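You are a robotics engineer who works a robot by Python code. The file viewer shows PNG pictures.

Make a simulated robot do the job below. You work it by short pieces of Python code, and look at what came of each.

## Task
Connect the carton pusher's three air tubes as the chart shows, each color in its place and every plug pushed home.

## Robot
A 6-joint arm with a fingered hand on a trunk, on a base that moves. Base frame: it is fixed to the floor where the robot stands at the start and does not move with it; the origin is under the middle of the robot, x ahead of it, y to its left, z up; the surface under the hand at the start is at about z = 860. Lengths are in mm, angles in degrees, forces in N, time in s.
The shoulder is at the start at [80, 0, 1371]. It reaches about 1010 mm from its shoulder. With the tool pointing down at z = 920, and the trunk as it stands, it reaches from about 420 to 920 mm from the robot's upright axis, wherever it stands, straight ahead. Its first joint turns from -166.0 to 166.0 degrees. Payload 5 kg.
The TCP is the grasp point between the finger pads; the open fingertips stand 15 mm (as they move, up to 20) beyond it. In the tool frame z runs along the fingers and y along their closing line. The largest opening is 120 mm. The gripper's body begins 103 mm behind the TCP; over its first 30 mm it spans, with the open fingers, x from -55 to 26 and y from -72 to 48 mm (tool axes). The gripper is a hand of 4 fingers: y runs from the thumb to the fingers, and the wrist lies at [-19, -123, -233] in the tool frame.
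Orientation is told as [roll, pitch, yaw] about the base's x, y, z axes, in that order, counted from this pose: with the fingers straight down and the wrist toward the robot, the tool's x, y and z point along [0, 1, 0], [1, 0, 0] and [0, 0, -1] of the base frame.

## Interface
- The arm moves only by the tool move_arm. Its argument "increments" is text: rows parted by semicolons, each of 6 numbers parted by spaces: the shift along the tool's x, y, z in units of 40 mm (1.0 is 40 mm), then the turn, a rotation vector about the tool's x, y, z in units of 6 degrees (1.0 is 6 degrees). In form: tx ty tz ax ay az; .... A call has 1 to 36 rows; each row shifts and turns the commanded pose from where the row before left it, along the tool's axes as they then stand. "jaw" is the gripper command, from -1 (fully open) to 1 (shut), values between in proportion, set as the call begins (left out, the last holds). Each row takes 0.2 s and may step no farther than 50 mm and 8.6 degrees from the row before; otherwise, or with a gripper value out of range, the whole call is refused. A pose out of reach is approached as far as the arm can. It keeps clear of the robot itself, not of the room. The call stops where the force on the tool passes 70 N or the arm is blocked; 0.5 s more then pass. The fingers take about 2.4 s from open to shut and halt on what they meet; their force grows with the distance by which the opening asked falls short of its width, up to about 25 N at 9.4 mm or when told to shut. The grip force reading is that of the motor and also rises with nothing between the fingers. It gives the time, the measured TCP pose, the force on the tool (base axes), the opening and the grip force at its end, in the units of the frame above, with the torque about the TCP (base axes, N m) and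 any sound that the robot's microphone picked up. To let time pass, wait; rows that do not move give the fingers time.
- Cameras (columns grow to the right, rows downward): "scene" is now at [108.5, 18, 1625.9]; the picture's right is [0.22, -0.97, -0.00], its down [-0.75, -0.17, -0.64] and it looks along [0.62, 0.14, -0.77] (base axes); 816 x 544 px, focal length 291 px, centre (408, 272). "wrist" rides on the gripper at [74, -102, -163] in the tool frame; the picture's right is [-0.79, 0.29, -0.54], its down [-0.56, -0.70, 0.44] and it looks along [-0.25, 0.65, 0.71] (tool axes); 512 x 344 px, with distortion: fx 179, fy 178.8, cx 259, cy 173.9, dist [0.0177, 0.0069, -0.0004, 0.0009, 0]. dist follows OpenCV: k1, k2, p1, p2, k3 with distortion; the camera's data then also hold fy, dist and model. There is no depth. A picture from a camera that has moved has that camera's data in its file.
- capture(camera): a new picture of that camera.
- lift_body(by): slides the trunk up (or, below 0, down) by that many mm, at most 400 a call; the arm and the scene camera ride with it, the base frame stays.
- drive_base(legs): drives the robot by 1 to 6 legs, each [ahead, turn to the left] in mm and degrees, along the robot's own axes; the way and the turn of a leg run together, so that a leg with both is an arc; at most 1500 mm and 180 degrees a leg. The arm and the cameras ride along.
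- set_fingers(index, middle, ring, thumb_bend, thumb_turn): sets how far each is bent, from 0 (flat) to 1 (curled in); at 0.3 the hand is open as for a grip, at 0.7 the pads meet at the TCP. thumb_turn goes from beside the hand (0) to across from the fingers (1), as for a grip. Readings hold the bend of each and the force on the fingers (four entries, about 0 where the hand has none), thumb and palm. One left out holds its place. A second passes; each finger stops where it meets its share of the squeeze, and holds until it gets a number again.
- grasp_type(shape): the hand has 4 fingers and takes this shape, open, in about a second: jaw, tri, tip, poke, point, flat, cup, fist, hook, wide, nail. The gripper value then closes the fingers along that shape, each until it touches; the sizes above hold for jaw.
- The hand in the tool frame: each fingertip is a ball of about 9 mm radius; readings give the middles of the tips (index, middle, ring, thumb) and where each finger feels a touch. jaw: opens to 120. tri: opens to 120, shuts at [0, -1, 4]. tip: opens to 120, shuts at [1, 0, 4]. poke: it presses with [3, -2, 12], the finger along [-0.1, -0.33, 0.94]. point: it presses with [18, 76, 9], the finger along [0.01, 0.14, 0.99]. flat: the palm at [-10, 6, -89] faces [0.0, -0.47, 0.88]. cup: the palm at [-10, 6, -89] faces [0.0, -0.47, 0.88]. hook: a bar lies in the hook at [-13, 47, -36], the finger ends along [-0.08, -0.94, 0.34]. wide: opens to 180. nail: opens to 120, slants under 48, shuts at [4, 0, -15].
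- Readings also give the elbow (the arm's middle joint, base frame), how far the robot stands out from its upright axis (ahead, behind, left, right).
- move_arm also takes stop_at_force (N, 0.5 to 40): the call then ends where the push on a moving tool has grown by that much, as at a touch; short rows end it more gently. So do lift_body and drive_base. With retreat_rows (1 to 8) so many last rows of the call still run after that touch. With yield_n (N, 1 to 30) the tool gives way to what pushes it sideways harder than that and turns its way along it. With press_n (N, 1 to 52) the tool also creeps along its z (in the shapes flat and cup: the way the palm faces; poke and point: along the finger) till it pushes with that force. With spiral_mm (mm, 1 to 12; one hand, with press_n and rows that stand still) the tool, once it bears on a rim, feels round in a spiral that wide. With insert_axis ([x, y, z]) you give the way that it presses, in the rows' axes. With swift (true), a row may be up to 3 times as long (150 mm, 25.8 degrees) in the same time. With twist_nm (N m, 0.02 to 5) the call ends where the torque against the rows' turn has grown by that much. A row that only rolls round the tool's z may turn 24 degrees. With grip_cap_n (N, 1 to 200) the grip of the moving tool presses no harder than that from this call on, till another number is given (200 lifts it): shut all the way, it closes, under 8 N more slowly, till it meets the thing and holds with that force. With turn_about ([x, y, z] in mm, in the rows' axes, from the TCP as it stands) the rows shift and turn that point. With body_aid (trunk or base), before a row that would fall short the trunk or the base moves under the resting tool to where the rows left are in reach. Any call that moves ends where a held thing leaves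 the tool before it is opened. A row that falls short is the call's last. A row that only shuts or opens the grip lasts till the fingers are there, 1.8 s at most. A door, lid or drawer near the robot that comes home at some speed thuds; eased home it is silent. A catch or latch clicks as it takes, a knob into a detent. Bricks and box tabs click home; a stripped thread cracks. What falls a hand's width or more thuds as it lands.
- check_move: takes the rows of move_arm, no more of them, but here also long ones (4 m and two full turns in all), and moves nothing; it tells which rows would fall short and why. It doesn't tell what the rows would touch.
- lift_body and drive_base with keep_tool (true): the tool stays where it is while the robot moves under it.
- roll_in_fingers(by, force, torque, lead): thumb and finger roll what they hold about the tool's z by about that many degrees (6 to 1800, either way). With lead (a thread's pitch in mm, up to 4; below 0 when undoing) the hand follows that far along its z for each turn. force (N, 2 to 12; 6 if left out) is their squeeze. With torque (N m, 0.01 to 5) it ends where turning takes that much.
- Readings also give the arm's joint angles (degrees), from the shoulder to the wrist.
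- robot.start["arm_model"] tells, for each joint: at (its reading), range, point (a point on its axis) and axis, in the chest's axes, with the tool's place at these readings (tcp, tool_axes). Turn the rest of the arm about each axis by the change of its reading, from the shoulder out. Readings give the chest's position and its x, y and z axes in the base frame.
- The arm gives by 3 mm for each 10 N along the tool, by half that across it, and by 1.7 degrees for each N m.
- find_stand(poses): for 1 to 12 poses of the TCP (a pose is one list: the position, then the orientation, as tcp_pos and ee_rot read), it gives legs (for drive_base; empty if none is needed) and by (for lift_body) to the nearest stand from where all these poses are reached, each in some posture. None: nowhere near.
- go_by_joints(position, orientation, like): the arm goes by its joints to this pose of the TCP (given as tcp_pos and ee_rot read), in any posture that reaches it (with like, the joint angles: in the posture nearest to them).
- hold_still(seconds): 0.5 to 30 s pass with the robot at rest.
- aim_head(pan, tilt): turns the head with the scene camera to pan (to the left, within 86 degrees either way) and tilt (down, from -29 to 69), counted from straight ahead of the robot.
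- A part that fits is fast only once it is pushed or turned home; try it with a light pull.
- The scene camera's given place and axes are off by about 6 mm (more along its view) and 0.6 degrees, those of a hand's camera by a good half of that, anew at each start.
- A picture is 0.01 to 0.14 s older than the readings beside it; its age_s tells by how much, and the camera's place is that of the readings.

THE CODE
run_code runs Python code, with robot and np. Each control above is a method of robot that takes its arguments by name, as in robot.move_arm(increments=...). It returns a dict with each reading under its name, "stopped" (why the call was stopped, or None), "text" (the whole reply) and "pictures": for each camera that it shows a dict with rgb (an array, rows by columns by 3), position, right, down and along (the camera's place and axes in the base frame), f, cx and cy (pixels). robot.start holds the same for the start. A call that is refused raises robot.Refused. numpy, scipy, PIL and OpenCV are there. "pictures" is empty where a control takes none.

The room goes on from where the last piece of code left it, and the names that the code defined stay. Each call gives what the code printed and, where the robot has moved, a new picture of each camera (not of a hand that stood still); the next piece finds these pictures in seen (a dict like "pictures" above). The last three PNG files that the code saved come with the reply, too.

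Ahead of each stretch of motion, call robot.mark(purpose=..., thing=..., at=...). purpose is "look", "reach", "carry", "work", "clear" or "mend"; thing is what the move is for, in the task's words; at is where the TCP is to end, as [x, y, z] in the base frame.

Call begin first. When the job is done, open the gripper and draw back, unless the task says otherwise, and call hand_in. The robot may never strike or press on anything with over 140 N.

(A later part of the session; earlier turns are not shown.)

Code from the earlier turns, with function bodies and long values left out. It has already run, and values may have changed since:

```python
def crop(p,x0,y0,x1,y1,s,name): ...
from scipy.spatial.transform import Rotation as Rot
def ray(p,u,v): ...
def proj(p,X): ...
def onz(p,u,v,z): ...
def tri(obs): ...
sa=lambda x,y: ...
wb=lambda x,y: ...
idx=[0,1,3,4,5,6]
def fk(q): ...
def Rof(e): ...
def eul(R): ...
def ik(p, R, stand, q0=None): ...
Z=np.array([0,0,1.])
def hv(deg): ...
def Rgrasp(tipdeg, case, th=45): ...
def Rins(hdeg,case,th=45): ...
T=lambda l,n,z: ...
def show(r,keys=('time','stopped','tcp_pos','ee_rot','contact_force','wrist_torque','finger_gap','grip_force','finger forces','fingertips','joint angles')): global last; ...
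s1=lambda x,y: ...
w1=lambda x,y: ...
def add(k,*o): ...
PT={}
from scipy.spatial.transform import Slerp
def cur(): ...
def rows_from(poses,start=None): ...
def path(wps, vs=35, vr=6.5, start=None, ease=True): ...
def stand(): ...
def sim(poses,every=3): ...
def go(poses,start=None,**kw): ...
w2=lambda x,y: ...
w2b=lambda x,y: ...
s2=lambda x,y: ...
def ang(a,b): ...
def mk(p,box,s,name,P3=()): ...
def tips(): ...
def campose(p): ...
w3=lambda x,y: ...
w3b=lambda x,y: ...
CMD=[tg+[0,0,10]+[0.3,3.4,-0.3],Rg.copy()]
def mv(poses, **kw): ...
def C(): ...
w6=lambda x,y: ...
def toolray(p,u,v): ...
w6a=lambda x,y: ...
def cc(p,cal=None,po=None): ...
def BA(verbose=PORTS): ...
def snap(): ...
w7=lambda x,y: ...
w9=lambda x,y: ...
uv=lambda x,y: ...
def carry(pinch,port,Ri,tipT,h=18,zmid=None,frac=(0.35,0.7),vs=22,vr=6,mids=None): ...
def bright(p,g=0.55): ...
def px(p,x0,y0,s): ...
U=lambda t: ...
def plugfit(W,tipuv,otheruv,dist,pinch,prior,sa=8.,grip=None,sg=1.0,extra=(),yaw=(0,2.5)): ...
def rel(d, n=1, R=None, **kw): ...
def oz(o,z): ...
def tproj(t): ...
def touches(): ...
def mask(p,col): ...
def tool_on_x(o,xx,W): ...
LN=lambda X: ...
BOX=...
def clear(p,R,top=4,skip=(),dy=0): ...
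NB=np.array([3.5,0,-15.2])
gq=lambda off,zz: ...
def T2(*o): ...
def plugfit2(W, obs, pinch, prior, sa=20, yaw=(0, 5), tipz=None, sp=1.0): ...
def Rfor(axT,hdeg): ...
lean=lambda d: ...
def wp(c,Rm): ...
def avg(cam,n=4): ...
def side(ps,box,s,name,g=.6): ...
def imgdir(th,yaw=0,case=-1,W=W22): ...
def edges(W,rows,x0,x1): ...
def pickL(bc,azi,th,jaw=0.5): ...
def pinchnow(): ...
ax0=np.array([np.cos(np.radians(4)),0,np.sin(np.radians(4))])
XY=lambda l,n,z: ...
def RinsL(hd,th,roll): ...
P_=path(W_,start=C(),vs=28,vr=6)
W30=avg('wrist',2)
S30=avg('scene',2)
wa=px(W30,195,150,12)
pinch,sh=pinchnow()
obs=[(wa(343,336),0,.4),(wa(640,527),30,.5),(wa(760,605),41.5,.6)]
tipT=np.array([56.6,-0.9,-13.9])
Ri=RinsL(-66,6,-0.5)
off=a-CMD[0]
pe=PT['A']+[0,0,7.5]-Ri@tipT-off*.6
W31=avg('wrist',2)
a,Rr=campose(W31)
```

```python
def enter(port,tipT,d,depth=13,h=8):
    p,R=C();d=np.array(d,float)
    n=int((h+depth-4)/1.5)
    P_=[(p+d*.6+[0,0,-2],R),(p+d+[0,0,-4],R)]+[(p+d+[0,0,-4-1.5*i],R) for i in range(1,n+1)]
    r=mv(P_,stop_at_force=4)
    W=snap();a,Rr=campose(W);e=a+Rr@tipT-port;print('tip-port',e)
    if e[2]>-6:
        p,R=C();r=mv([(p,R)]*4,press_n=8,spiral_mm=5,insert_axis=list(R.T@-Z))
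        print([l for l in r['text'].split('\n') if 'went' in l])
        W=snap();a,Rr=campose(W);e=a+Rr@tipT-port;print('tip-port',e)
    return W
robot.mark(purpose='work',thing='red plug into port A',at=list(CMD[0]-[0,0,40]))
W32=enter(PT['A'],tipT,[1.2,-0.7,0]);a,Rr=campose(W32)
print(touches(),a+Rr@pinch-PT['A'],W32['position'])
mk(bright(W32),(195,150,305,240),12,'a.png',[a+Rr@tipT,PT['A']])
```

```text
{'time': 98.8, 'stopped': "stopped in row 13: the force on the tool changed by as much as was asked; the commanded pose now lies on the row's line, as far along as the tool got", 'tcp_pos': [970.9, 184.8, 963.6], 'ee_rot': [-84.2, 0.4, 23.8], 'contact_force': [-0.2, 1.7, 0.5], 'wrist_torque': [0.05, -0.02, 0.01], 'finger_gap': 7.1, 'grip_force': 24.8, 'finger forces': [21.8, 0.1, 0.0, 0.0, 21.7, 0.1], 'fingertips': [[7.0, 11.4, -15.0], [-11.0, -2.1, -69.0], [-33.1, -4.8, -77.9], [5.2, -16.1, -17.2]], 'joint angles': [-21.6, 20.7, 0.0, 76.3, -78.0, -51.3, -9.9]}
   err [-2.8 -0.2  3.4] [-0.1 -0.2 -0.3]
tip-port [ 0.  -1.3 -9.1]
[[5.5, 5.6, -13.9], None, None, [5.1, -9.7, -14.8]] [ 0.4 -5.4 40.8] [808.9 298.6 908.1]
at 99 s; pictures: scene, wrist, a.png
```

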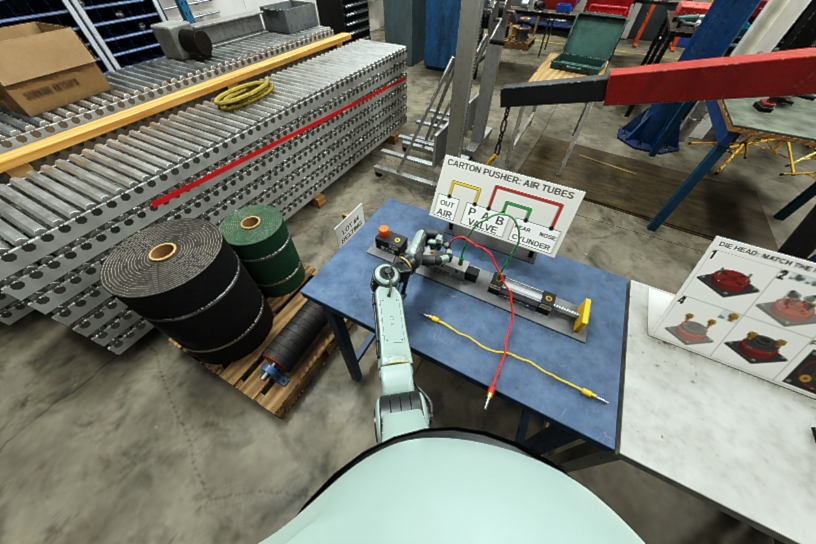

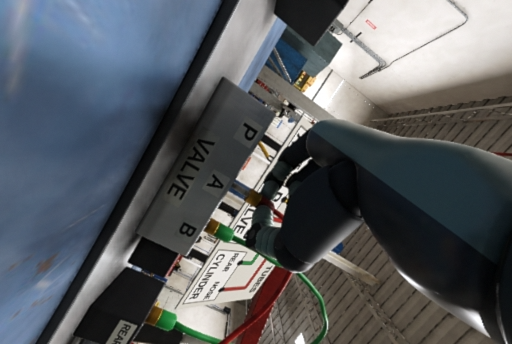

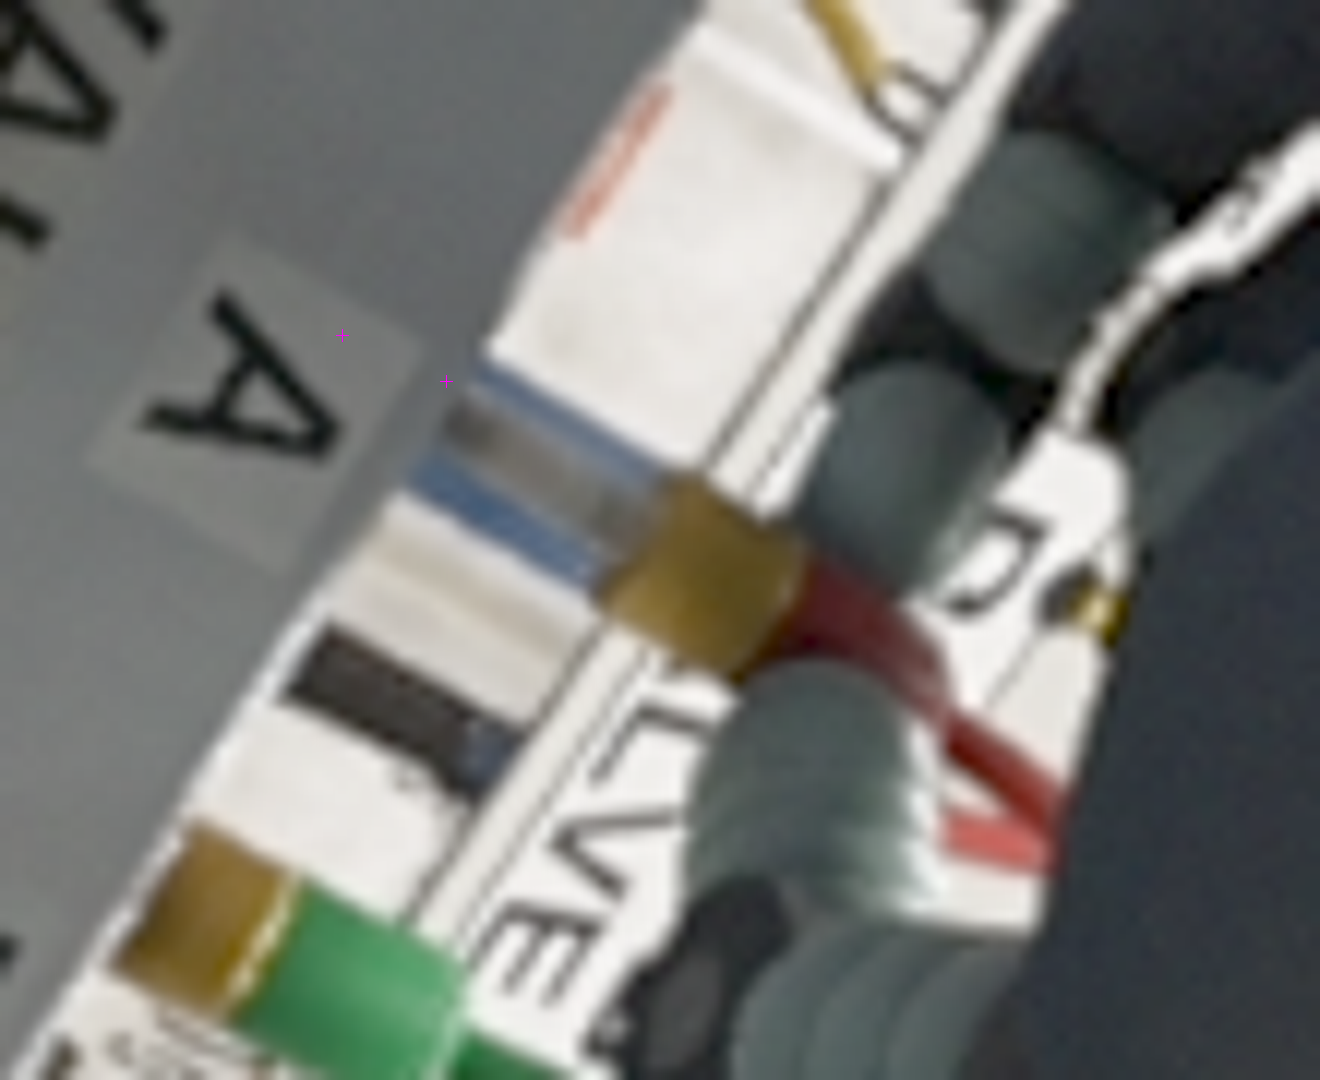

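```python
def home(port,W,pinch,Rend,depth=7,n=5):
    a,Rr=campose(W);CMD[0],CMD[1]=a,Rr
    c0=a+Rr@pinch;SL=Slerp([0,1],Rot.from_matrix([Rr,Rend]));P_=[]
    for i in range(1,n+1):
        f=i/n;Rm=SL(f).as_matrix();c=c0+np.r_[(port[:2]-c0[:2])*min(1,1.5*f),-depth*f]
        P_.append((c-Rm@pinch,Rm))
    r=mv(P_)
    p,R=C()
    r=mv([(p,R)]*10,press_n=24,insert_axis=list(R.T@-Z))
    W=snap();a,Rr=campose(W);print('pinch-port',a+Rr@pinch-port,touches(),'cam',W['position'])
    return r,W
def pull(W):
    Rr=campose(W)[1]
    f=last['contact_force'][2]
    r=rel([0,0,f/1.75],4,R=Rr)
    f=r['contact_force'][2];d=float(np.clip((f+6)/1.6,2,8))
    r=rel([0,0,d],3,R=Rr)
    W2=snap();print('moved',campose(W2)[0]-campose(W)[0]);return r,W2
r,W33=home(PT['A'],W32,pinch,RinsL(-66,10.5,0))
if 'snap' in r['text']: r,W33b=pull(W33)
a,Rr=campose(W33b)
mk(bright(W33b),(195,150,305,260),10,'a.png')
S33=avg('scene',3)
mk(S33,(460,330,530,430),12,'b.png')
```

```text
{'time': 100.3, 'stopped': None, 'tcp_pos': [972.2, 189.5, 959.0], 'ee_rot': [-79.6, -0.5, 24.0], 'contact_force': [-0.1, -1.3, 7.7], 'wrist_torque': [0.05, 0.05, 0.04], 'finger_gap': 6.3, 'grip_force': 25.4, 'finger forces': [20.9, 0.1, 0.0, 0.0, 21.9, 0.0], 'fingertips': [[7.0, 11.4, -15.0], [-11.0, -2.1, -69.0], [-33.1, -4.8, -77.9], [2.9, -14.7, -16.5]], 'joint angles': [-21.5, 21.0, 0.0, 77.8, -72.4, -51.9, -11.3]}
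   err [1.7 0.6 2.3] [ 0.1 -0.5 -0. ]
{'time': 102.5, 'stopped': None, 'tcp_pos': [970.1, 189.8, 944.9], 'ee_rot': [-79.3, -1.0, 24.1], 'contact_force': [-5.8, -1.8, 20.9], 'wrist_torque': [0.3, 0.04, 0.09], 'finger_gap': 6.4, 'grip_force': 25.0, 'finger forces': [20.1, 0.0, 0.1, 0.0, 25.5, 0.0], 'fingertips': [[5.6, 9.6, -15.5], [-11.0, -2.1, -69.0], [-33.1, -4.8, -77.9], [-0.7, -15.9, -17.3]], 'joint angles': [-21.5, 21.0, 0.0, 75.2, -74.5, -51.1, -7.6]}
   err [ -0.4   0.9 -11.8] [ 0.6 -0.8  0.1]
pinch-port [ 1.5  1.2 24.5] [[4.0, 3.8, -14.2], None, None, [-1.5, -8.6, -15.8]] cam [808.7 307.9 902.3]
Traceback (most recent call last):
  File "code67", line 22, in <module>
    a,Rr=campose(W33b)
                 ^^^^
NameError: name 'W33b' is not defined
at 102 s; pictures: scene, wrist
```

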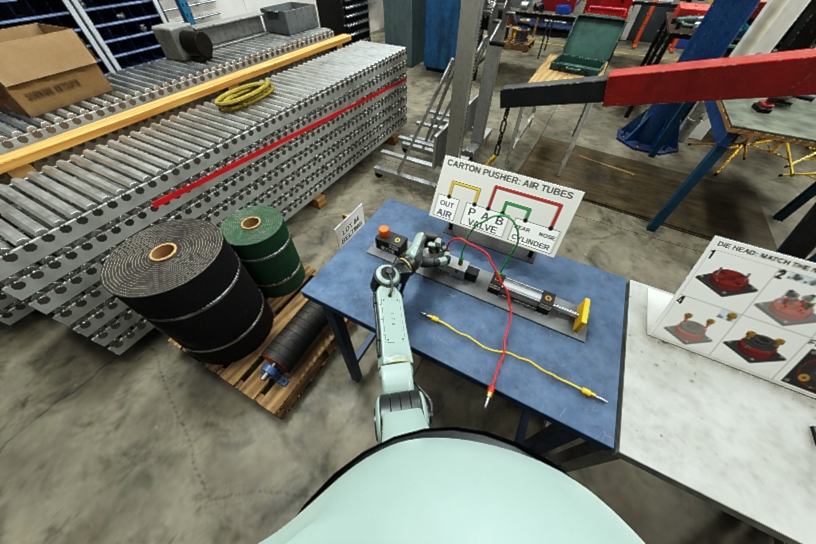

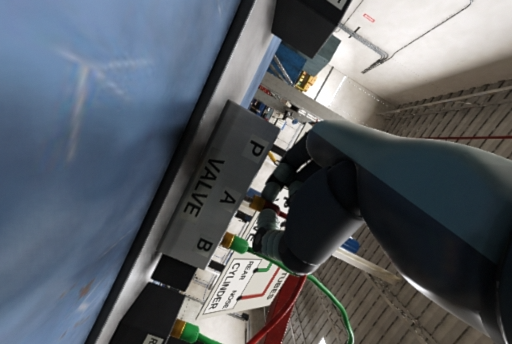

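```python
a,Rr=campose(W33);CMD[0],CMD[1]=a,Rr
p,R=C();d=np.array([-3.2,-0.8,0])
r=mv([(p+d*.5,R)]+[(p+d,R)]*7,press_n=30,insert_axis=list(R.T@-Z))
W34=snap();a,Rr=campose(W34);print('pinch-port',a+Rr@pinch-PT['A'],touches(),'cam',W34['position'])
mk(bright(W34),(195,150,305,260),10,'a.png')
```

```text
{'time': 104.3, 'stopped': None, 'tcp_pos': [969.6, 191.2, 928.5], 'ee_rot': [-79.4, -1.2, 24.1], 'contact_force': [-0.5, 0.2, 22.4], 'wrist_torque': [0.35, 0.06, 0.02], 'finger_gap': 6.4, 'grip_force': 25.0, 'finger forces': [24.7, 0.0, 0.1, 0.0, 22.9, 0.0], 'fingertips': [[5.8, 11.2, -14.7], [-11.0, -2.1, -69.0], [-33.1, -4.8, -77.9], [-1.7, -14.9, -18.0]], 'joint angles': [-21.6, 20.8, 0.0, 72.8, -76.8, -50.5, -3.9]}
   >> heard: snap
   err [  0.8   2.  -18.9] [ 0.2 -0.1 -0. ]
pinch-port [-0.1  1.3  6.5] [[3.3, 4.8, -11.3], None, None, [-2.2, -7.3, -15.8]] cam [807.4 308.4 884.1]
at 104 s; pictures: scene, wrist, a.png
```

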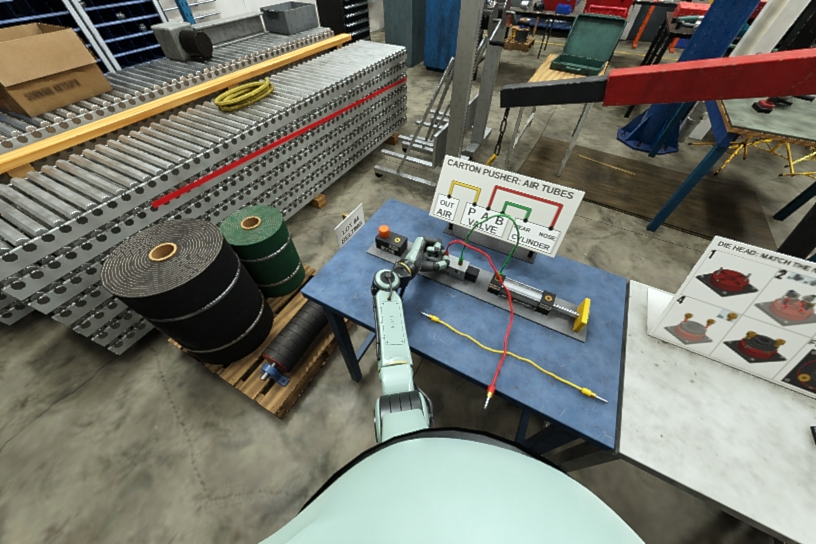

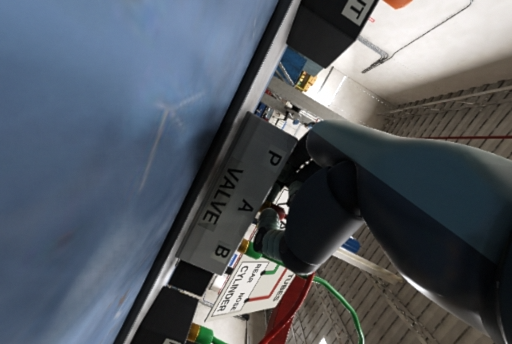

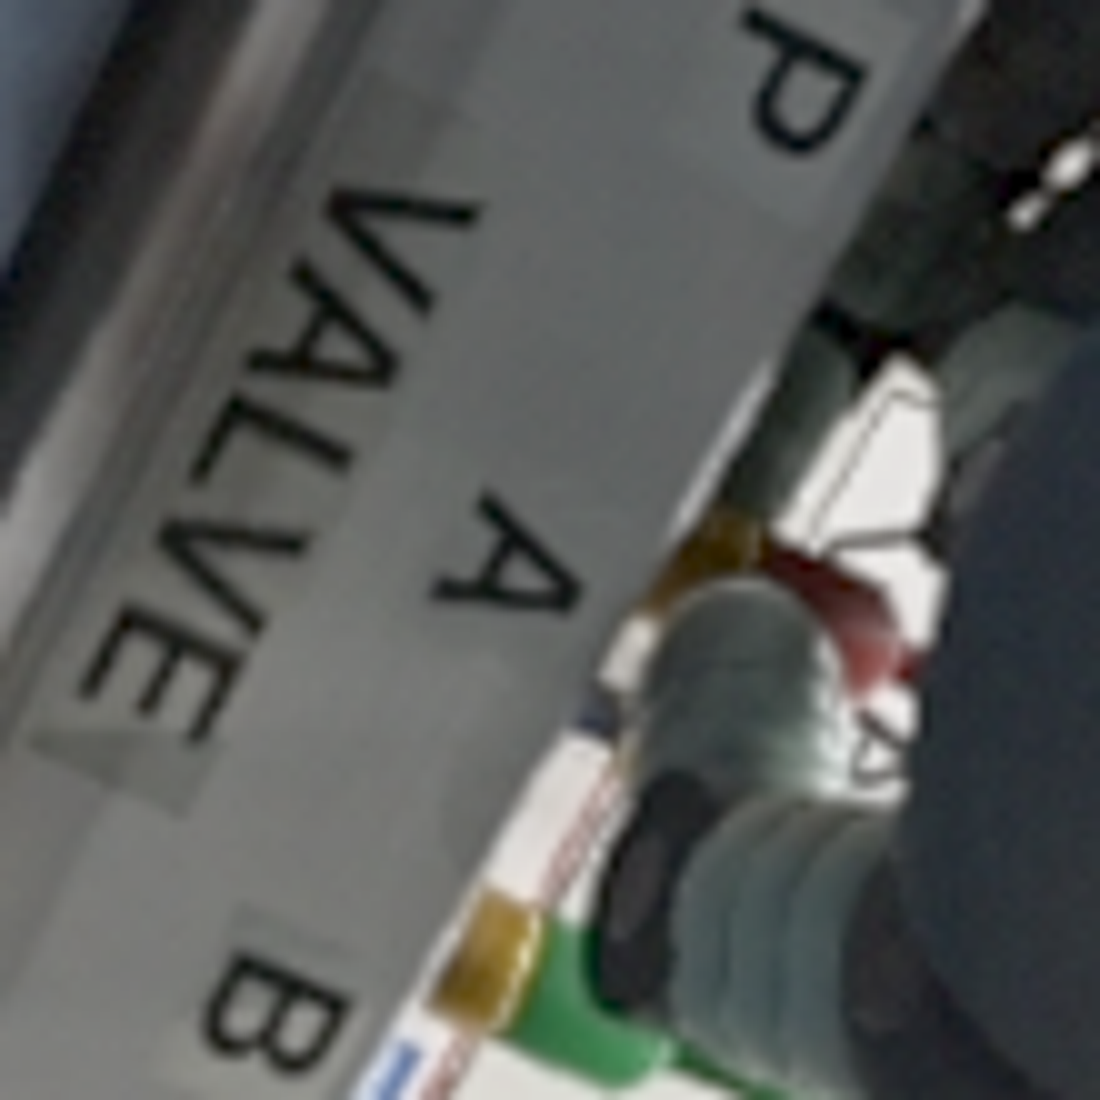

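```python
r,W35=pull(W34)
a,Rr=campose(W35)
S35=avg('scene',3)
mk(S35,(460,330,530,430),12,'b.png')
mk(S35,(420,200,620,420),5,'a.png')
```

```text
{'time': 105.2, 'stopped': None, 'tcp_pos': [968.1, 190.7, 929.9], 'ee_rot': [-79.4, -0.5, 24.3], 'contact_force': [-0.9, 1.5, 3.6], 'wrist_torque': [0.11, -0.02, 0.0], 'finger_gap': 6.8, 'grip_force': 24.4, 'finger forces': [23.7, 0.1, 0.2, 0.0, 22.8, 0.1], 'fingertips': [[5.1, 11.3, -15.3], [-11.0, -2.1, -69.0], [-33.1, -4.8, -77.9], [0.3, -14.5, -17.4]], 'joint angles': [-21.7, 20.5, 0.0, 73.9, -75.7, -50.8, -5.9]}
{'time': 106.1, 'stopped': None, 'tcp_pos': [969.2, 189.4, 932.1], 'ee_rot': [-79.5, -0.1, 24.2], 'contact_force': [-1.0, 2.7, -6.5], 'wrist_torque': [-0.1, 0.0, 0.01], 'finger_gap': 6.8, 'grip_force': 25.4, 'finger forces': [23.7, 0.0, 0.1, 0.0, 22.4, 0.0], 'fingertips': [[5.1, 11.3, -15.3], [-11.0, -2.1, -69.0], [-33.1, -4.8, -77.9], [0.5, -14.9, -17.1]], 'joint angles': [-21.7, 20.4, 0.0, 74.5, -75.3, -51.0, -6.7]}
moved [-0.7  0.8  2.9]
at 106 s; pictures: scene, wrist, b.png, a.png
```

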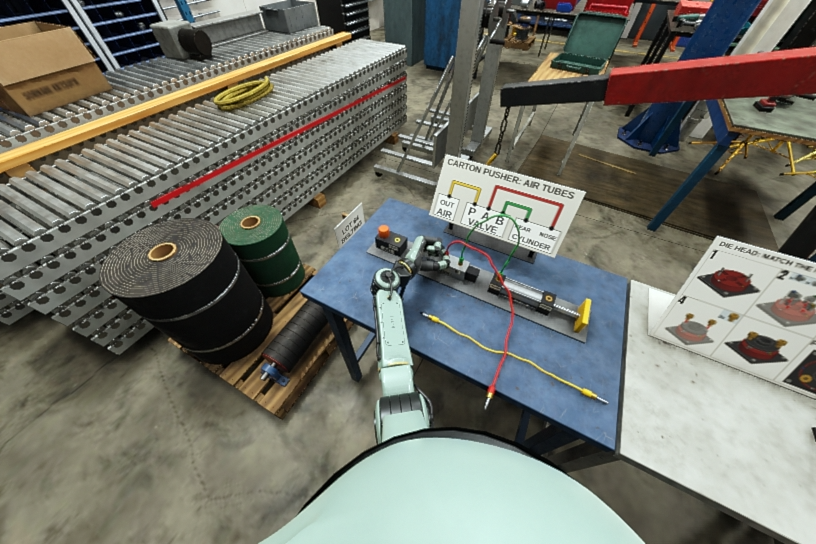

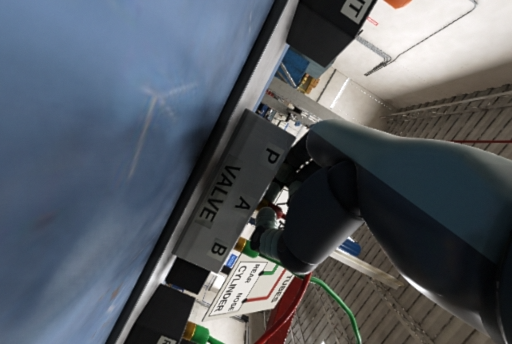

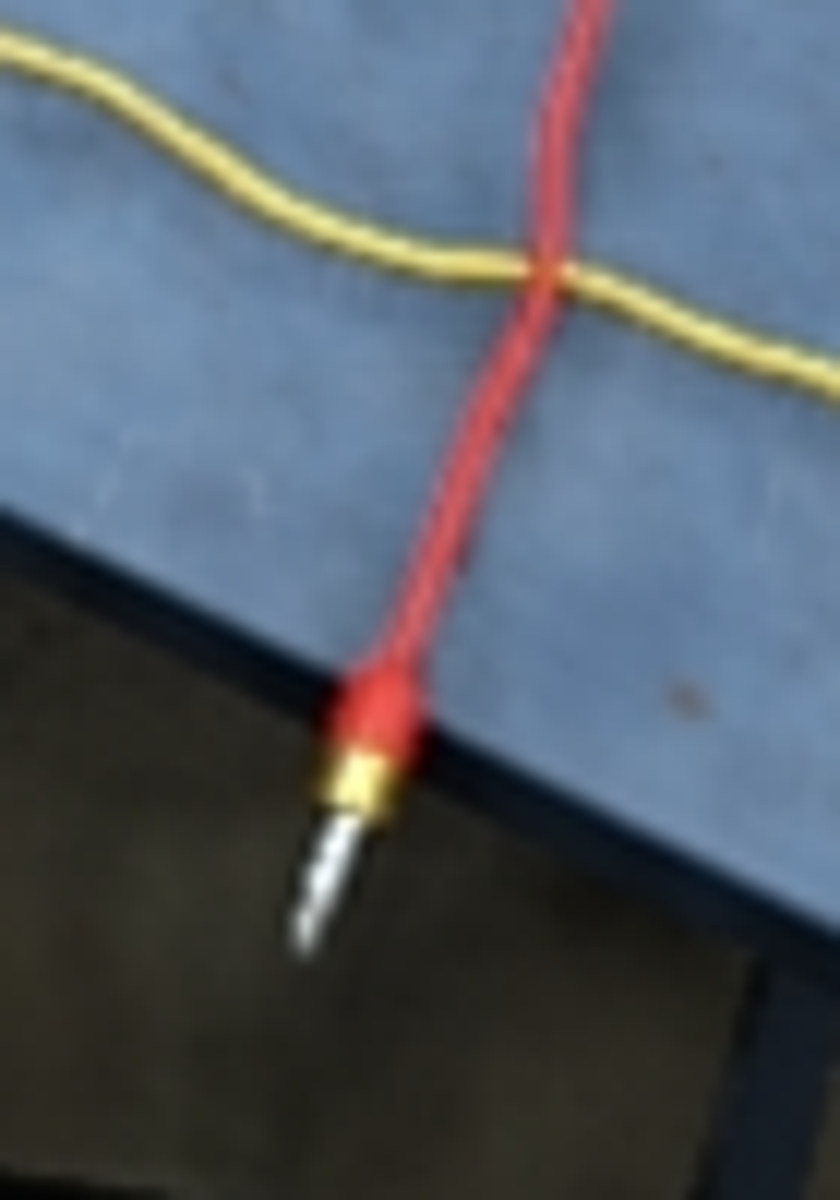

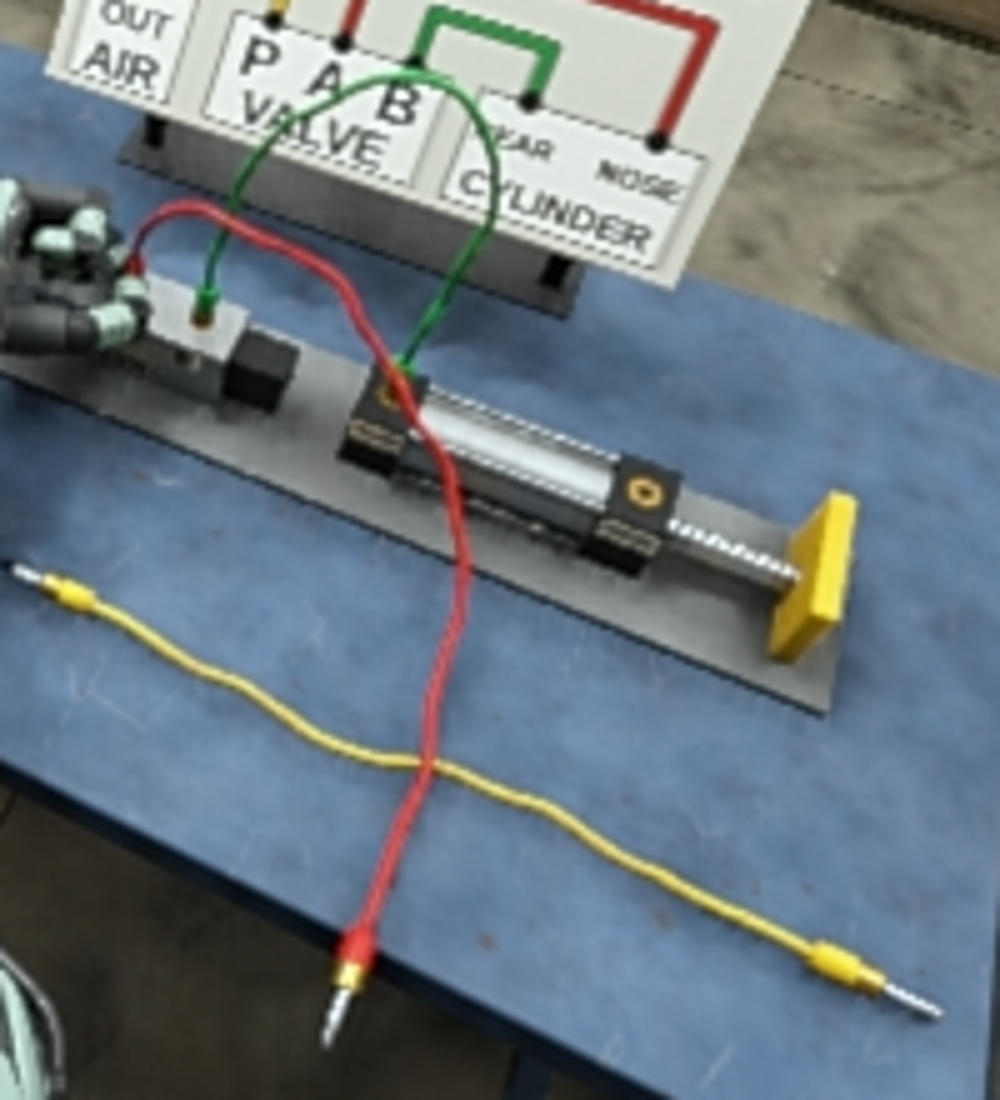

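```python
s35=px(S35,460,330,12)
rb=oz(s35(378,712),869);rt=oz(s35(300,955),863);print(rb,rt,np.linalg.norm(rt-rb),LN(rb),LN(oz(s35(0,505),860)),LN(oz(s35(838,930),860)))
azi=np.degrees(np.arctan2(*(rt-rb)[[1,0]]));print(azi)
BOX['plugA']=([-8,8],[-8,8],[919,950])
BOX['loopG']=([-195,-40],[0,150],[975,1100]);BOX['table']=([-600,400],[-297,270],[800,860])
Rg=Rgrasp(azi,1,0)
pre=rb-hv(azi)*6+[0,0,38]-Rg@NB
CMD[0]=a+[0.5,-1.3,4];CMD[1]=Rr
p,R=C();p0_=a+[0,0,2]
ret=p0_-R[:,2]*42+[0,0,14]
SL=Slerp([0,1],Rot.from_matrix([R,Rg]))
P_=path([(ret,R),(np.array([830,255,985.]),SL(.3).as_matrix()),(np.array([660,150,985.]),SL(.75).as_matrix()),(pre,Rg)],start=(p0_,R),vs=30,vr=7)
sim(P_,3);print(len(P_),min(clear(p,R)[0] for p,R in P_[2:]))
print(robot.check_move(increments=rows_from(P_+[(pre-[0,0,40],Rg)],C()))['text'])
q,e,P=ik(pre,Rg,stand(),[20,0,0,120,60,-90,-60]);print(q,e)
for hd in (-20,-6,10,25):
    Ri=Rins(hd,1,8);pe=PT['NOSE']+[0,0,17]-Ri@NB
    q2,e,P=ik(pe,Ri,stand(),q);print(hd,pe,q2[idx],round(e,1),'elb',P[3],'wr',P[5],clear(pe,Ri,dy=-8))
```

```text
[594.7  31.9 869. ] [545.3  44.1 863. ] 51.197223285387416 [-265.1 -305.7  869. ] [-179.5 -298.9  860. ] [-361.2 -299.   860. ]
166.14456543401604
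0 [965.9 205.2 941.9] [-23.2  20.7  75.6 -74.6 -53.   -8.1] 0.0 elb [ 445.7  229.2 1003.9] wr [ 761.4  360.8 1003.1]
3 [908.  245.5 973.1] [-27.2  15.   97.1 -53.5 -62.6 -29.2] 0.0 elb [407.2 223.8 987.8] wr [ 701.7  371.2 1079.9]
6 [817.7 254.2 985. ] [-25.8   8.  120.5 -29.4 -79.3 -46.1] 0.0 elb [365.  200.1 973.1] wr [ 627.4  323.7 1154.4]
9 [734.  217.6 985. ] [-13.1   2.6 136.8  -4.  -95.9 -56.8] 0.0 elb [335.1 172.2 966. ] wr [ 579.5  226.5 1199. ]
12 [666.4 157.7 985. ] [  10.     3.4  141.6   25.7 -115.   -64.4] 0.4 elb [340.8 148.2 966.8] wr [ 563.8  106.5 1222.7]
13 [651.9 139.2 983.5] [  16.7    1.6  141.1   32.8 -115.   -67.2] 13.9 elb [326.9 144.9 965. ] wr [ 552.9   74.6 1211.9]
14 [638.7 119.7 974.5] [  22.5   -0.1  139.5   37.6 -115.   -70.9] 23.8 elb [314.5 144.7 963.7] wr [ 544.7   46.6 1196.9]
15 [626.8  98.8 959.1] [  27.7   -1.4  136.6   40.9 -115.   -75.3] 32.6 elb [304.8 146.  963. ] wr [ 539.8   19.8 1177.1]
16 [616.7  76.7 939. ] [  32.1   -2.1  132.5   42.6 -115.   -80.2] 41.0 elb [299.6 146.7 962.6] wr [ 538.5   -6.4 1153.6]
17 [608.9  53.6 916. ] [  35.7   -1.9  127.2   43.1 -115.   -85.2] 49.2 elb [299.7 144.7 962.7] wr [ 541.1  -32.7 1127.7]
18 [605.1  36.9 899.1] [  37.9   -1.1  122.9   42.8 -115.   -88.7] 54.6 elb [303.3 140.7 963.1] wr [ 545.5  -51.8 1108.9]
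19 [603.9  29.6 891.8] [  38.7   -0.6  120.8   42.6 -115.   -90.2] 56.9 elb [305.7 138.1 963.4] wr [ 548.1  -60.2 1100.7]
20 (34.7, 'idx mid', 'valve')
would fall short: row 14, 15, 16, 17, 18, 19 (row 14: joint 5 at its end (1 is at the shoulder); short by 20.0 mm and 4.0 degrees; the last pose is in reach with the trunk moved by 100.0 mm; with body_aid the robot looks for a place from which the rows are in reach)
fingertips at the last pose, as now bent (base frame): [[601.0, 40.0, 863.0], [614.0, 24.0, 917.0], [634.0, 16.0, 926.0], [599.0, 14.0, 865.0]]
[  38.7   -0.6    0.   120.8   42.6 -115.   -90.2] 56.887325777485195
-20 [ 886.6 -114.5  937.6] [  41.    12.7   84.9   78.2  -60.4 -162.6] 0.0 elb [374.7  75.  982.4] wr [ 630.4 -152.   989.3] [(5.8, 'th tip', 'nose'), (6.5, 'camera', 'table'), (7.7, 'idx tip', 'nose'), (9.1, 'idx mid', 'nose')]
-6 [ 887.5 -110.8  937.6] [  44.4   20.7   73.4   82.5  -76.9 -169.4] 0.0 elb [ 406.4   32.5 1003.6] wr [ 647.9 -209.2  989.3] [(5.8, 'th tip', 'nose'), (6.5, 'camera', 'table'), (7.7, 'idx tip', 'nose'), (7.8, 'idx mid', 'nose')]
10 [ 887.3 -106.4  937.6] [  45.6   30.2   60.7   81.7  -92.1 -172. ] 14.5 elb [ 444.1  -12.1 1038.4] wr [ 679.8 -257.7 1005.3] [(3.5, 'th base', 'pusher'), (5.8, 'th tip', 'nose'), (6.3, 'idx mid', 'nose'), (6.5, 'camera', 'table')]
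25 [ 886.1 -102.6  937.6] [  45.1   37.    52.4   79.  -102.3 -172. ] 39.6 elb [ 472.   -38.  1069.3] wr [ 709.1 -280.9 1027.3] [(-4.6, 'th base', 'pusher'), (5.8, 'th tip', 'nose'), (6.2, 'idx mid', 'nose'), (6.5, 'camera', 'table')]
at 106 s; pictures: scene, wrist
```

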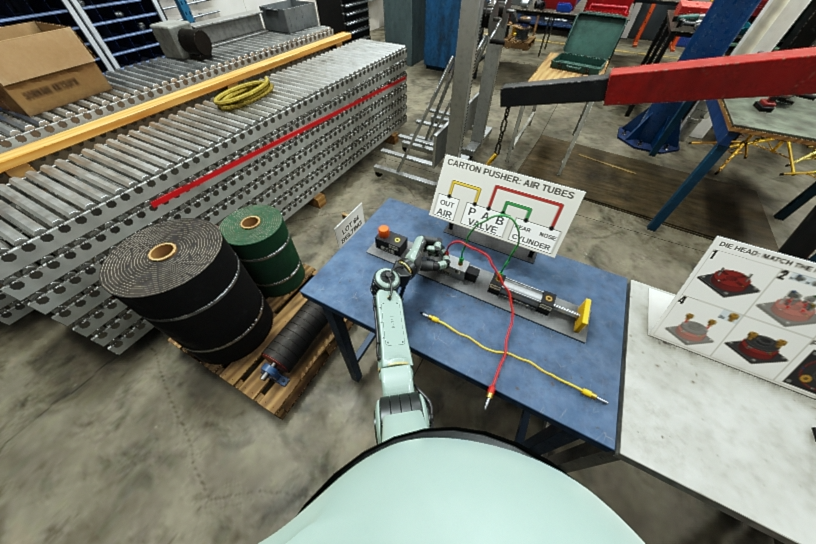

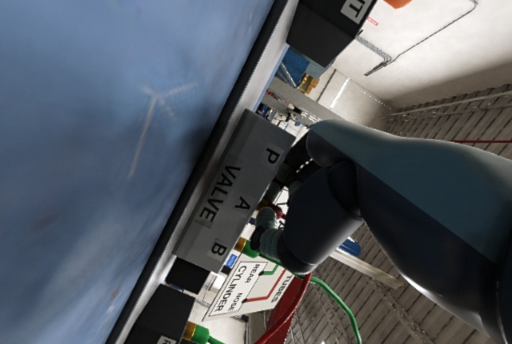

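```python
Rg=Rgrasp(azi,1,-6)
pre=rb-hv(azi)*6+[0,0,38]-Rg@NB
st=np.array(stand())
for up in (60,80,100):
    s_=st+[0,0,0,up]
    for pp_ in (pre+[0,0,30],pre,pre-[0,0,40]):
        q,e,P=ik(pp_,Rg,s_,[38,0,0,120,42,-100,-90]);print(up,q[idx],round(e,1),P[3])
    for hd in (-35,-22):
        Ri=Rins(hd,1,10);pe=PT['NOSE']+[0,0,14]-Ri@NB
        q2,e,P=ik(pe,Ri,s_,q);print('   NOSE',hd,q2[idx],round(e,1),clear(pe,Ri,dy=-8,top=3))
    Ri=Rins(-66,1,10);pe=PT['P']+[0,0,14]-Ri@NB
    q2,e,P=ik(pe,Ri,s_,last['joint angles']);print('   P',q2[idx],round(e,1))
    Ri=Rins(25,-1,50);pe=PT['OUT']+[0,0,14]-Ri@NB
    q2,e,P=ik(pe,Ri,s_,[-20,30,0,70,0,-50,80]);print('   OUT',q2[idx],round(e,1))
```

```text
60 [  39.7   -0.9  117.9   42.1 -115.   -96.7] 30.1 [ 304.2  138.6 1023.2]
60 [  39.7   -0.1  112.8   40.8 -115.   -99.8] 16.9 [ 308.4  135.1 1023.7]
60 [  39.8    1.2  105.7   39.3 -114.6 -104.2] 0.0 [ 315.   129.3 1024.7]
   NOSE -35 [  34.8    7.2   82.9   77.1  -38.6 -163.7] 0.0 [(2.8, 'th tip', 'nose'), (4.7, 'idx tip', 'nose'), (7.5, 'idx mid', 'nose')]
   NOSE -22 [  40.3   12.5   75.8   81.5  -56.4 -170.6] 0.0 [(2.8, 'th tip', 'nose'), (4.7, 'idx tip', 'nose'), (7.0, 'idx mid', 'nose')]
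   P [-25.6  27.3  53.3 -87.1 -53.   11.8] 0.0
   OUT [-26.4  33.3  58.7 -44.1 -61.2 115.9] 0.0
80 [  39.7   -0.4  114.5   41.2 -115.   -98.8] 21.4 [ 306.8  136.4 1043.5]
80 [  39.7    0.6  109.2   40.  -115.  -102. ] 7.9 [ 312.   132.  1044.2]
80 [  39.8    0.7  102.7   38.4 -112.  -106.5] 0.0 [ 312.7  131.2 1044.3]
   NOSE -35 [  34.8    7.6   78.9   81.4  -37.9 -169.3] 0.0 [(2.8, 'th tip', 'nose'), (4.7, 'idx tip', 'nose'), (7.5, 'idx mid', 'nose')]
   NOSE -22 [  40.1   12.8   73.1   81.9  -55.7 -172. ] 4.7 [(2.8, 'th tip', 'nose'), (4.7, 'idx tip', 'nose'), (7.0, 'idx mid', 'nose')]
   P [-25.6  28.7  47.4 -90.5 -52.9  17.5] 0.0
   OUT [-26.4  33.7  54.6 -45.6 -58.5 118.9] 0.0
100 [  39.7    0.2  111.    40.4 -115.  -100.9] 12.4 [ 310.1  133.6 1063.9]
100 [  39.8    1.2  105.7   39.3 -114.6 -104.2] 0.0 [ 315.   129.3 1064.7]
100 [  39.8    0.5   99.7   37.6 -109.4 -108.6] 0.0 [ 311.3  132.4 1064.1]
   NOSE -35 [  34.7    8.1   75.8   83.4  -37.4 -172. ] 3.6 [(2.8, 'th tip', 'nose'), (4.7, 'idx tip', 'nose'), (7.5, 'idx mid', 'nose')]
   NOSE -22 [  39.8   13.1   71.1   81.2  -54.8 -172. ] 11.8 [(2.8, 'th tip', 'nose'), (4.7, 'idx tip', 'nose'), (7.0, 'idx mid', 'nose')]
   P [-25.6  30.8  40.1 -94.4 -53.1  24. ] 0.0
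   OUT [-26.4  34.5  49.8 -47.5 -55.8 122.3] 0.0
at 106 s; pictures: none, as the robot has not moved
```

```python
p,R=C();p0_=a+[0,0,2]
ret=p0_-R[:,2]*42+[0,0,14]
robot.mark(purpose='clear',thing='red plug in port A',at=list(ret+[0,0,110]))
r=mv([(p0_,R)]*3,jaw=0.5)
r=mv(path([(ret,R)],start=C(),vs=22))
r=robot.lift_body(by=110);show(r);CMD[0]=CMD[0]+[0,0,110];print(np.array(r['tcp_pos'])-CMD[0],r['chest position'])
p,R=C();SL=Slerp([0,1],Rot.from_matrix([R,Rg]))
P_=path([(np.array([800,235,1030.]),SL(.3).as_matrix()),(np.array([665,120,965.]),SL(.72).as_matrix()),(pre+[8,8,14],SL(.95).as_matrix()),(pre,Rg)],start=C(),vs=30,vr=7)
sim(P_,3);print(len(P_),min(clear(p,R)[0] for p,R in P_))
ck=robot.check_move(increments=rows_from(P_+[(pre-[0,0,40],Rg)],C()))['text'];print(ck)
if ck.startswith('every'):
    robot.mark(purpose='reach',thing='red tube, free plug',at=list(rb-Rg@NB))
    r=mv(P_,jaw=0.5)
    W36=avg('wrist',2);a,Rr=campose(W36);print(a-CMD[0])
    S36=avg('scene',2)
    mk(bright(W36,.8),(180,150,320,270),9,'a.png',[rb,rt])
```

```text
{'time': 107.2, 'stopped': None, 'tcp_pos': [969.9, 190.0, 933.7], 'ee_rot': [-79.5, -0.3, 24.2], 'contact_force': [-0.6, -0.3, -0.1], 'wrist_torque': [0.03, -0.04, 0.02], 'finger_gap': 28.2, 'grip_force': 0.0, 'finger forces': [0.1, 0.1, 0.1, 0.1, 0.0, 0.0], 'fingertips': [[3.5, 22.3, -15.0], [-9.5, -2.9, -65.3], [-32.8, -6.1, -74.6], [1.8, -25.0, -16.8]], 'joint angles': [-21.7, 20.5, 0.0, 74.3, -75.5, -51.0, -6.5]}
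   err [ 0.2 -1.  -0.6] [ 0.1 -0.2  0.1]
{'time': 108.7, 'stopped': None, 'tcp_pos': [953.3, 227.0, 953.1], 'ee_rot': [-79.5, -0.2, 24.3], 'contact_force': [-0.3, -0.4, 0.5], 'wrist_torque': [0.01, -0.02, 0.03], 'finger_gap': 30.9, 'grip_force': 0.0, 'finger forces': [0.0, 0.0, 0.1, 0.0, 0.0, 0.0], 'fingertips': [[3.2, 25.2, -15.6], [-10.8, -4.0, -56.5], [-32.2, -8.0, -64.7], [2.6, -25.6, -16.3]], 'joint angles': [-26.2, 20.4, 0.0, 78.0, -74.2, -56.2, -9.4]}
   err [ 0.5 -1.7 -2.8] [ 0.1 -0.1  0.2]
{'time': 110.5, 'stopped': None, 'tcp_pos': [951.9, 228.2, 1063.6], 'ee_rot': [-79.5, -0.2, 24.3], 'contact_force': [0.4, -0.4, 0.0], 'wrist_torque': [0.02, -0.01, 0.01], 'finger_gap': 30.9, 'grip_force': 0.0, 'finger forces': [0.0, 0.1, 0.0, 0.1, 0.0, 0.1], 'fingertips': [[3.2, 25.2, -15.6], [-10.8, -4.0, -56.5], [-32.2, -8.0, -64.7], [2.6, -25.6, -16.3]], 'joint angles': [-26.3, 20.3, 0.0, 78.1, -74.2, -56.3, -9.4]}
[-0.9 -0.5 -2.3] [198.5, 160.2, 1479.2]
0 [ 937.1  230.3 1063.2] [-26.6  18.   83.4 -69.6 -57.1 -14.2] 0.0 elb [ 424.8  230.7 1104.2] wr [ 731.2  379.9 1133.8]
3 [ 849.2  234.7 1044.4] [-27.4   5.7 106.1 -47.9 -62.5 -31.1] 0.0 elb [ 348.6  194.9 1078. ] wr [ 643.   343.8 1168.3]
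6 [ 774.3  229.4 1021.1] [-23.6  -3.8 121.3 -26.8 -68.3 -43.6] 0.0 elb [ 289.4  164.  1070.5] wr [ 583.2  288.9 1193.4]
9 [708.7 174.5 992.5] [ -4.  -11.4 130.6   4.2 -74.8 -65.3] 0.0 elb [ 236.   156.8 1072.5] wr [ 551.1  175.8 1204.4]
12 [656.3 108.1 957.8] [ 21.  -10.  127.   29.4 -92.5 -87. ] 0.0 elb [ 248.2  171.3 1071.6] wr [ 546.    53.3 1191.5]
15 [617.8  42.8 912.6] [  37.1   -2.1  111.9   38.5 -109.2 -101.1] 0.0 elb [ 297.2  144.8 1071. ] wr [ 560.6  -58.8 1149.6]
17 [605.4  29.2 892.2] [  39.7    1.   104.4   38.9 -113.4 -105. ] 0.0 elb [ 313.4  129.6 1072.9] wr [ 571.1  -89.  1126. ]
18 (35.8, 'th prox', 'table')
every row is in reach
fingertips at the last pose, as now bent (base frame): [[607.0, 53.0, 863.0], [609.0, 23.0, 906.0], [629.0, 14.0, 917.0], [595.0, 5.0, 865.0]]
{'time': 114.6, 'stopped': None, 'tcp_pos': [606.6, 28.6, 889.8], 'ee_rot': [-6.1, -0.3, 76.4], 'contact_force': [-1.1, 0.2, 0.7], 'wrist_torque': [0.01, 0.01, -0.02], 'finger_gap': 30.9, 'grip_force': 0.1, 'finger forces': [0.0, 0.0, 0.0, 0.1, 0.0, 0.1], 'fingertips': [[2.9, 24.1, -15.0], [-10.8, -4.0, -56.5], [-32.2, -8.0, -64.7], [2.6, -25.6, -16.3]], 'joint angles': [39.8, 1.1, 0.0, 103.7, 39.1, -113.2, -105.7]}
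   err [ 1.2 -0.6 -2.4] [ 0.3 -0.2  0.3]
[ 2.  -0.7 -1.7]
at 115 s; pictures: scene, wrist, a.png
```

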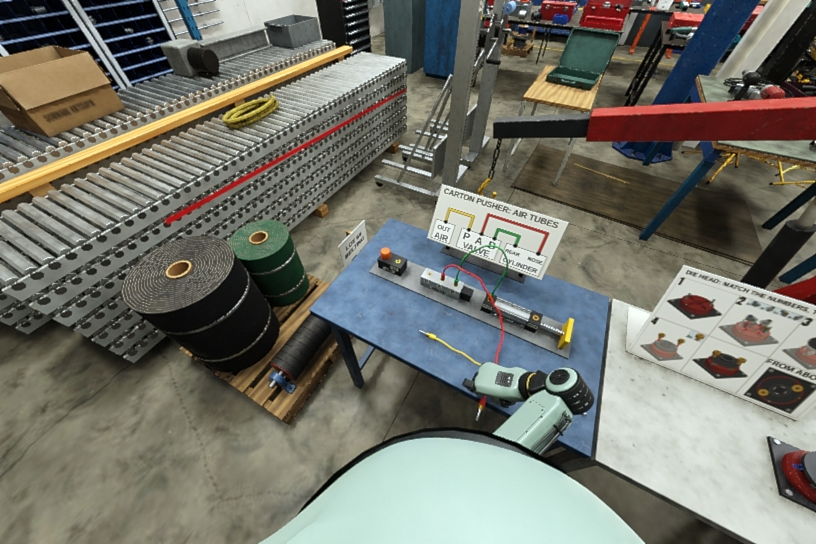

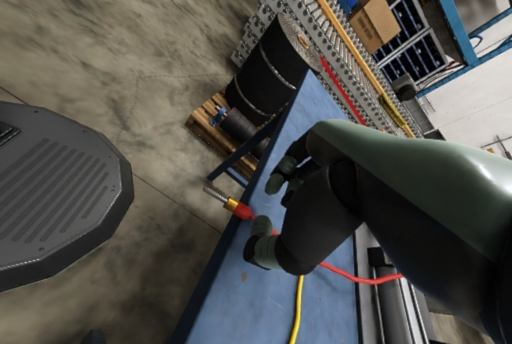

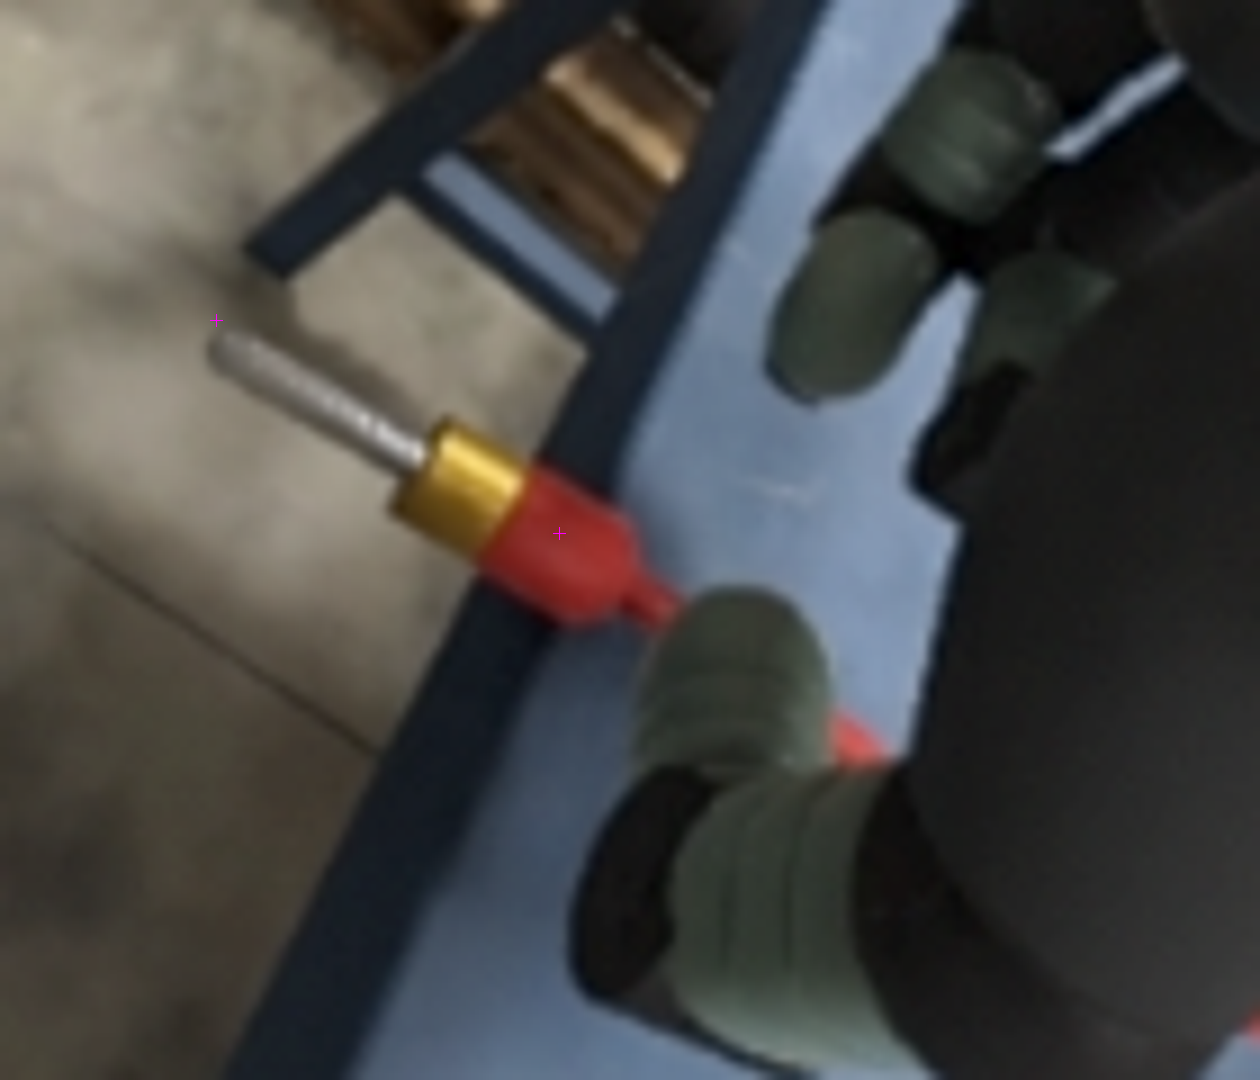

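```python
w36=px(W36,180,150,9)
tp,e1=T2(w36(212,340),s35(300,955));co,e2=T2(w36(464,488),s35(357,780));bo,e3=T2(w36(560,545),s35(378,712))
print(tp,e1,co,e2,bo,e3,np.linalg.norm(tp-co),np.linalg.norm(tp-bo))
u=(tp-bo)/np.linalg.norm(tp-bo);print(np.degrees(np.arctan2(u[1],u[0])),np.degrees(np.arcsin(u[2])))
print('edge',LN(oz(w36(720,235),860)),LN(oz(w36(430,880),860)),LN(bo))
```

```text
[546.6  43.3 859.1] [0.1 0.1] [581.7  34.7 865. ] [0.3 0.3] [595.9  31.3 867. ] [0.4 0.4] 36.58810533421519 51.32317732617932
166.29738151784665 -8.885622168879875
edge [-196.4 -298.6  860. ] [-307.3 -297.7  860. ] [-265.3 -304.4  867. ]
at 115 s; pictures: none, as the robot has not moved
```

```python
THING='red tube, free plug'
bc=tp-u*50.5-(a-CMD[0])*[.7,.7,0]
Rg=Rgrasp(166.3,1,-7);gc=bc.copy();gc[2]=869.5
tg=gc-Rg@(NB+[0,-1.5,0])
mv(path([(tg+[0,0,17],Rg),(tg+[0,0,4],Rg)],start=C(),vs=10,vr=5),jaw=0.5)
p,R=C()
r=mv([(p-[0,0,1.2*i],R) for i in range(1,7)],stop_at_force=2.5);print(touches())
W37=snap();a,Rr=campose(W37);print(a+Rr@NB,a-CMD[0])
mk(bright(W37,.7),(200,160,330,280),9,'a.png',tips()+[tp,bo])
```

```text
{'time': 116.0, 'stopped': None, 'tcp_pos': [598.2, 31.3, 856.2], 'ee_rot': [-7.0, -0.3, 76.3], 'contact_force': [0.5, -0.6, 0.8], 'wrist_torque': [0.01, -0.01, 0.01], 'finger_gap': 30.9, 'grip_force': 0.1, 'finger forces': [0.0, 0.0, 0.0, 0.0, 0.0, 0.1], 'fingertips': [[2.9, 24.1, -15.0], [-10.8, -4.0, -56.5], [-32.2, -8.0, -64.7], [2.6, -25.6, -16.3]], 'joint angles': [40.6, -0.9, 0.0, 100.1, 37.9, -108.6, -110.5]}
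   err [-1.  -0.9 -2.6] [ 0.3 -0.1 -0. ]
{'time': 117.5, 'stopped': "stopped in row 5: the force on the tool changed by as much as was asked; the commanded pose now lies on the row's line, as far along as the tool got", 'tcp_pos': [598.9, 30.0, 853.5], 'ee_rot': [-7.2, -0.2, 76.4], 'contact_force': [-0.6, 0.5, 2.1], 'wrist_torque': [-0.03, -0.01, -0.02], 'finger_gap': 30.7, 'grip_force': 0.1, 'finger forces': [0.1, 0.0, 0.0, 0.0, 2.1, 0.0], 'fingertips': [[2.9, 24.1, -15.0], [-10.8, -4.0, -56.5], [-32.2, -8.0, -64.7], [2.6, -25.6, -16.3]], 'joint angles': [40.5, -0.8, 0.0, 99.6, 37.7, -108.0, -110.8]}
   err [-0.3 -2.2  1.9] [ 0.1 -0.2  0.1]
[None, None, None, [-2.9, -20.8, -7.2]]
[594.5  32.  868.1] [ 0.9  0.8 -0. ]
at 117 s; pictures: scene, wrist, a.png
```

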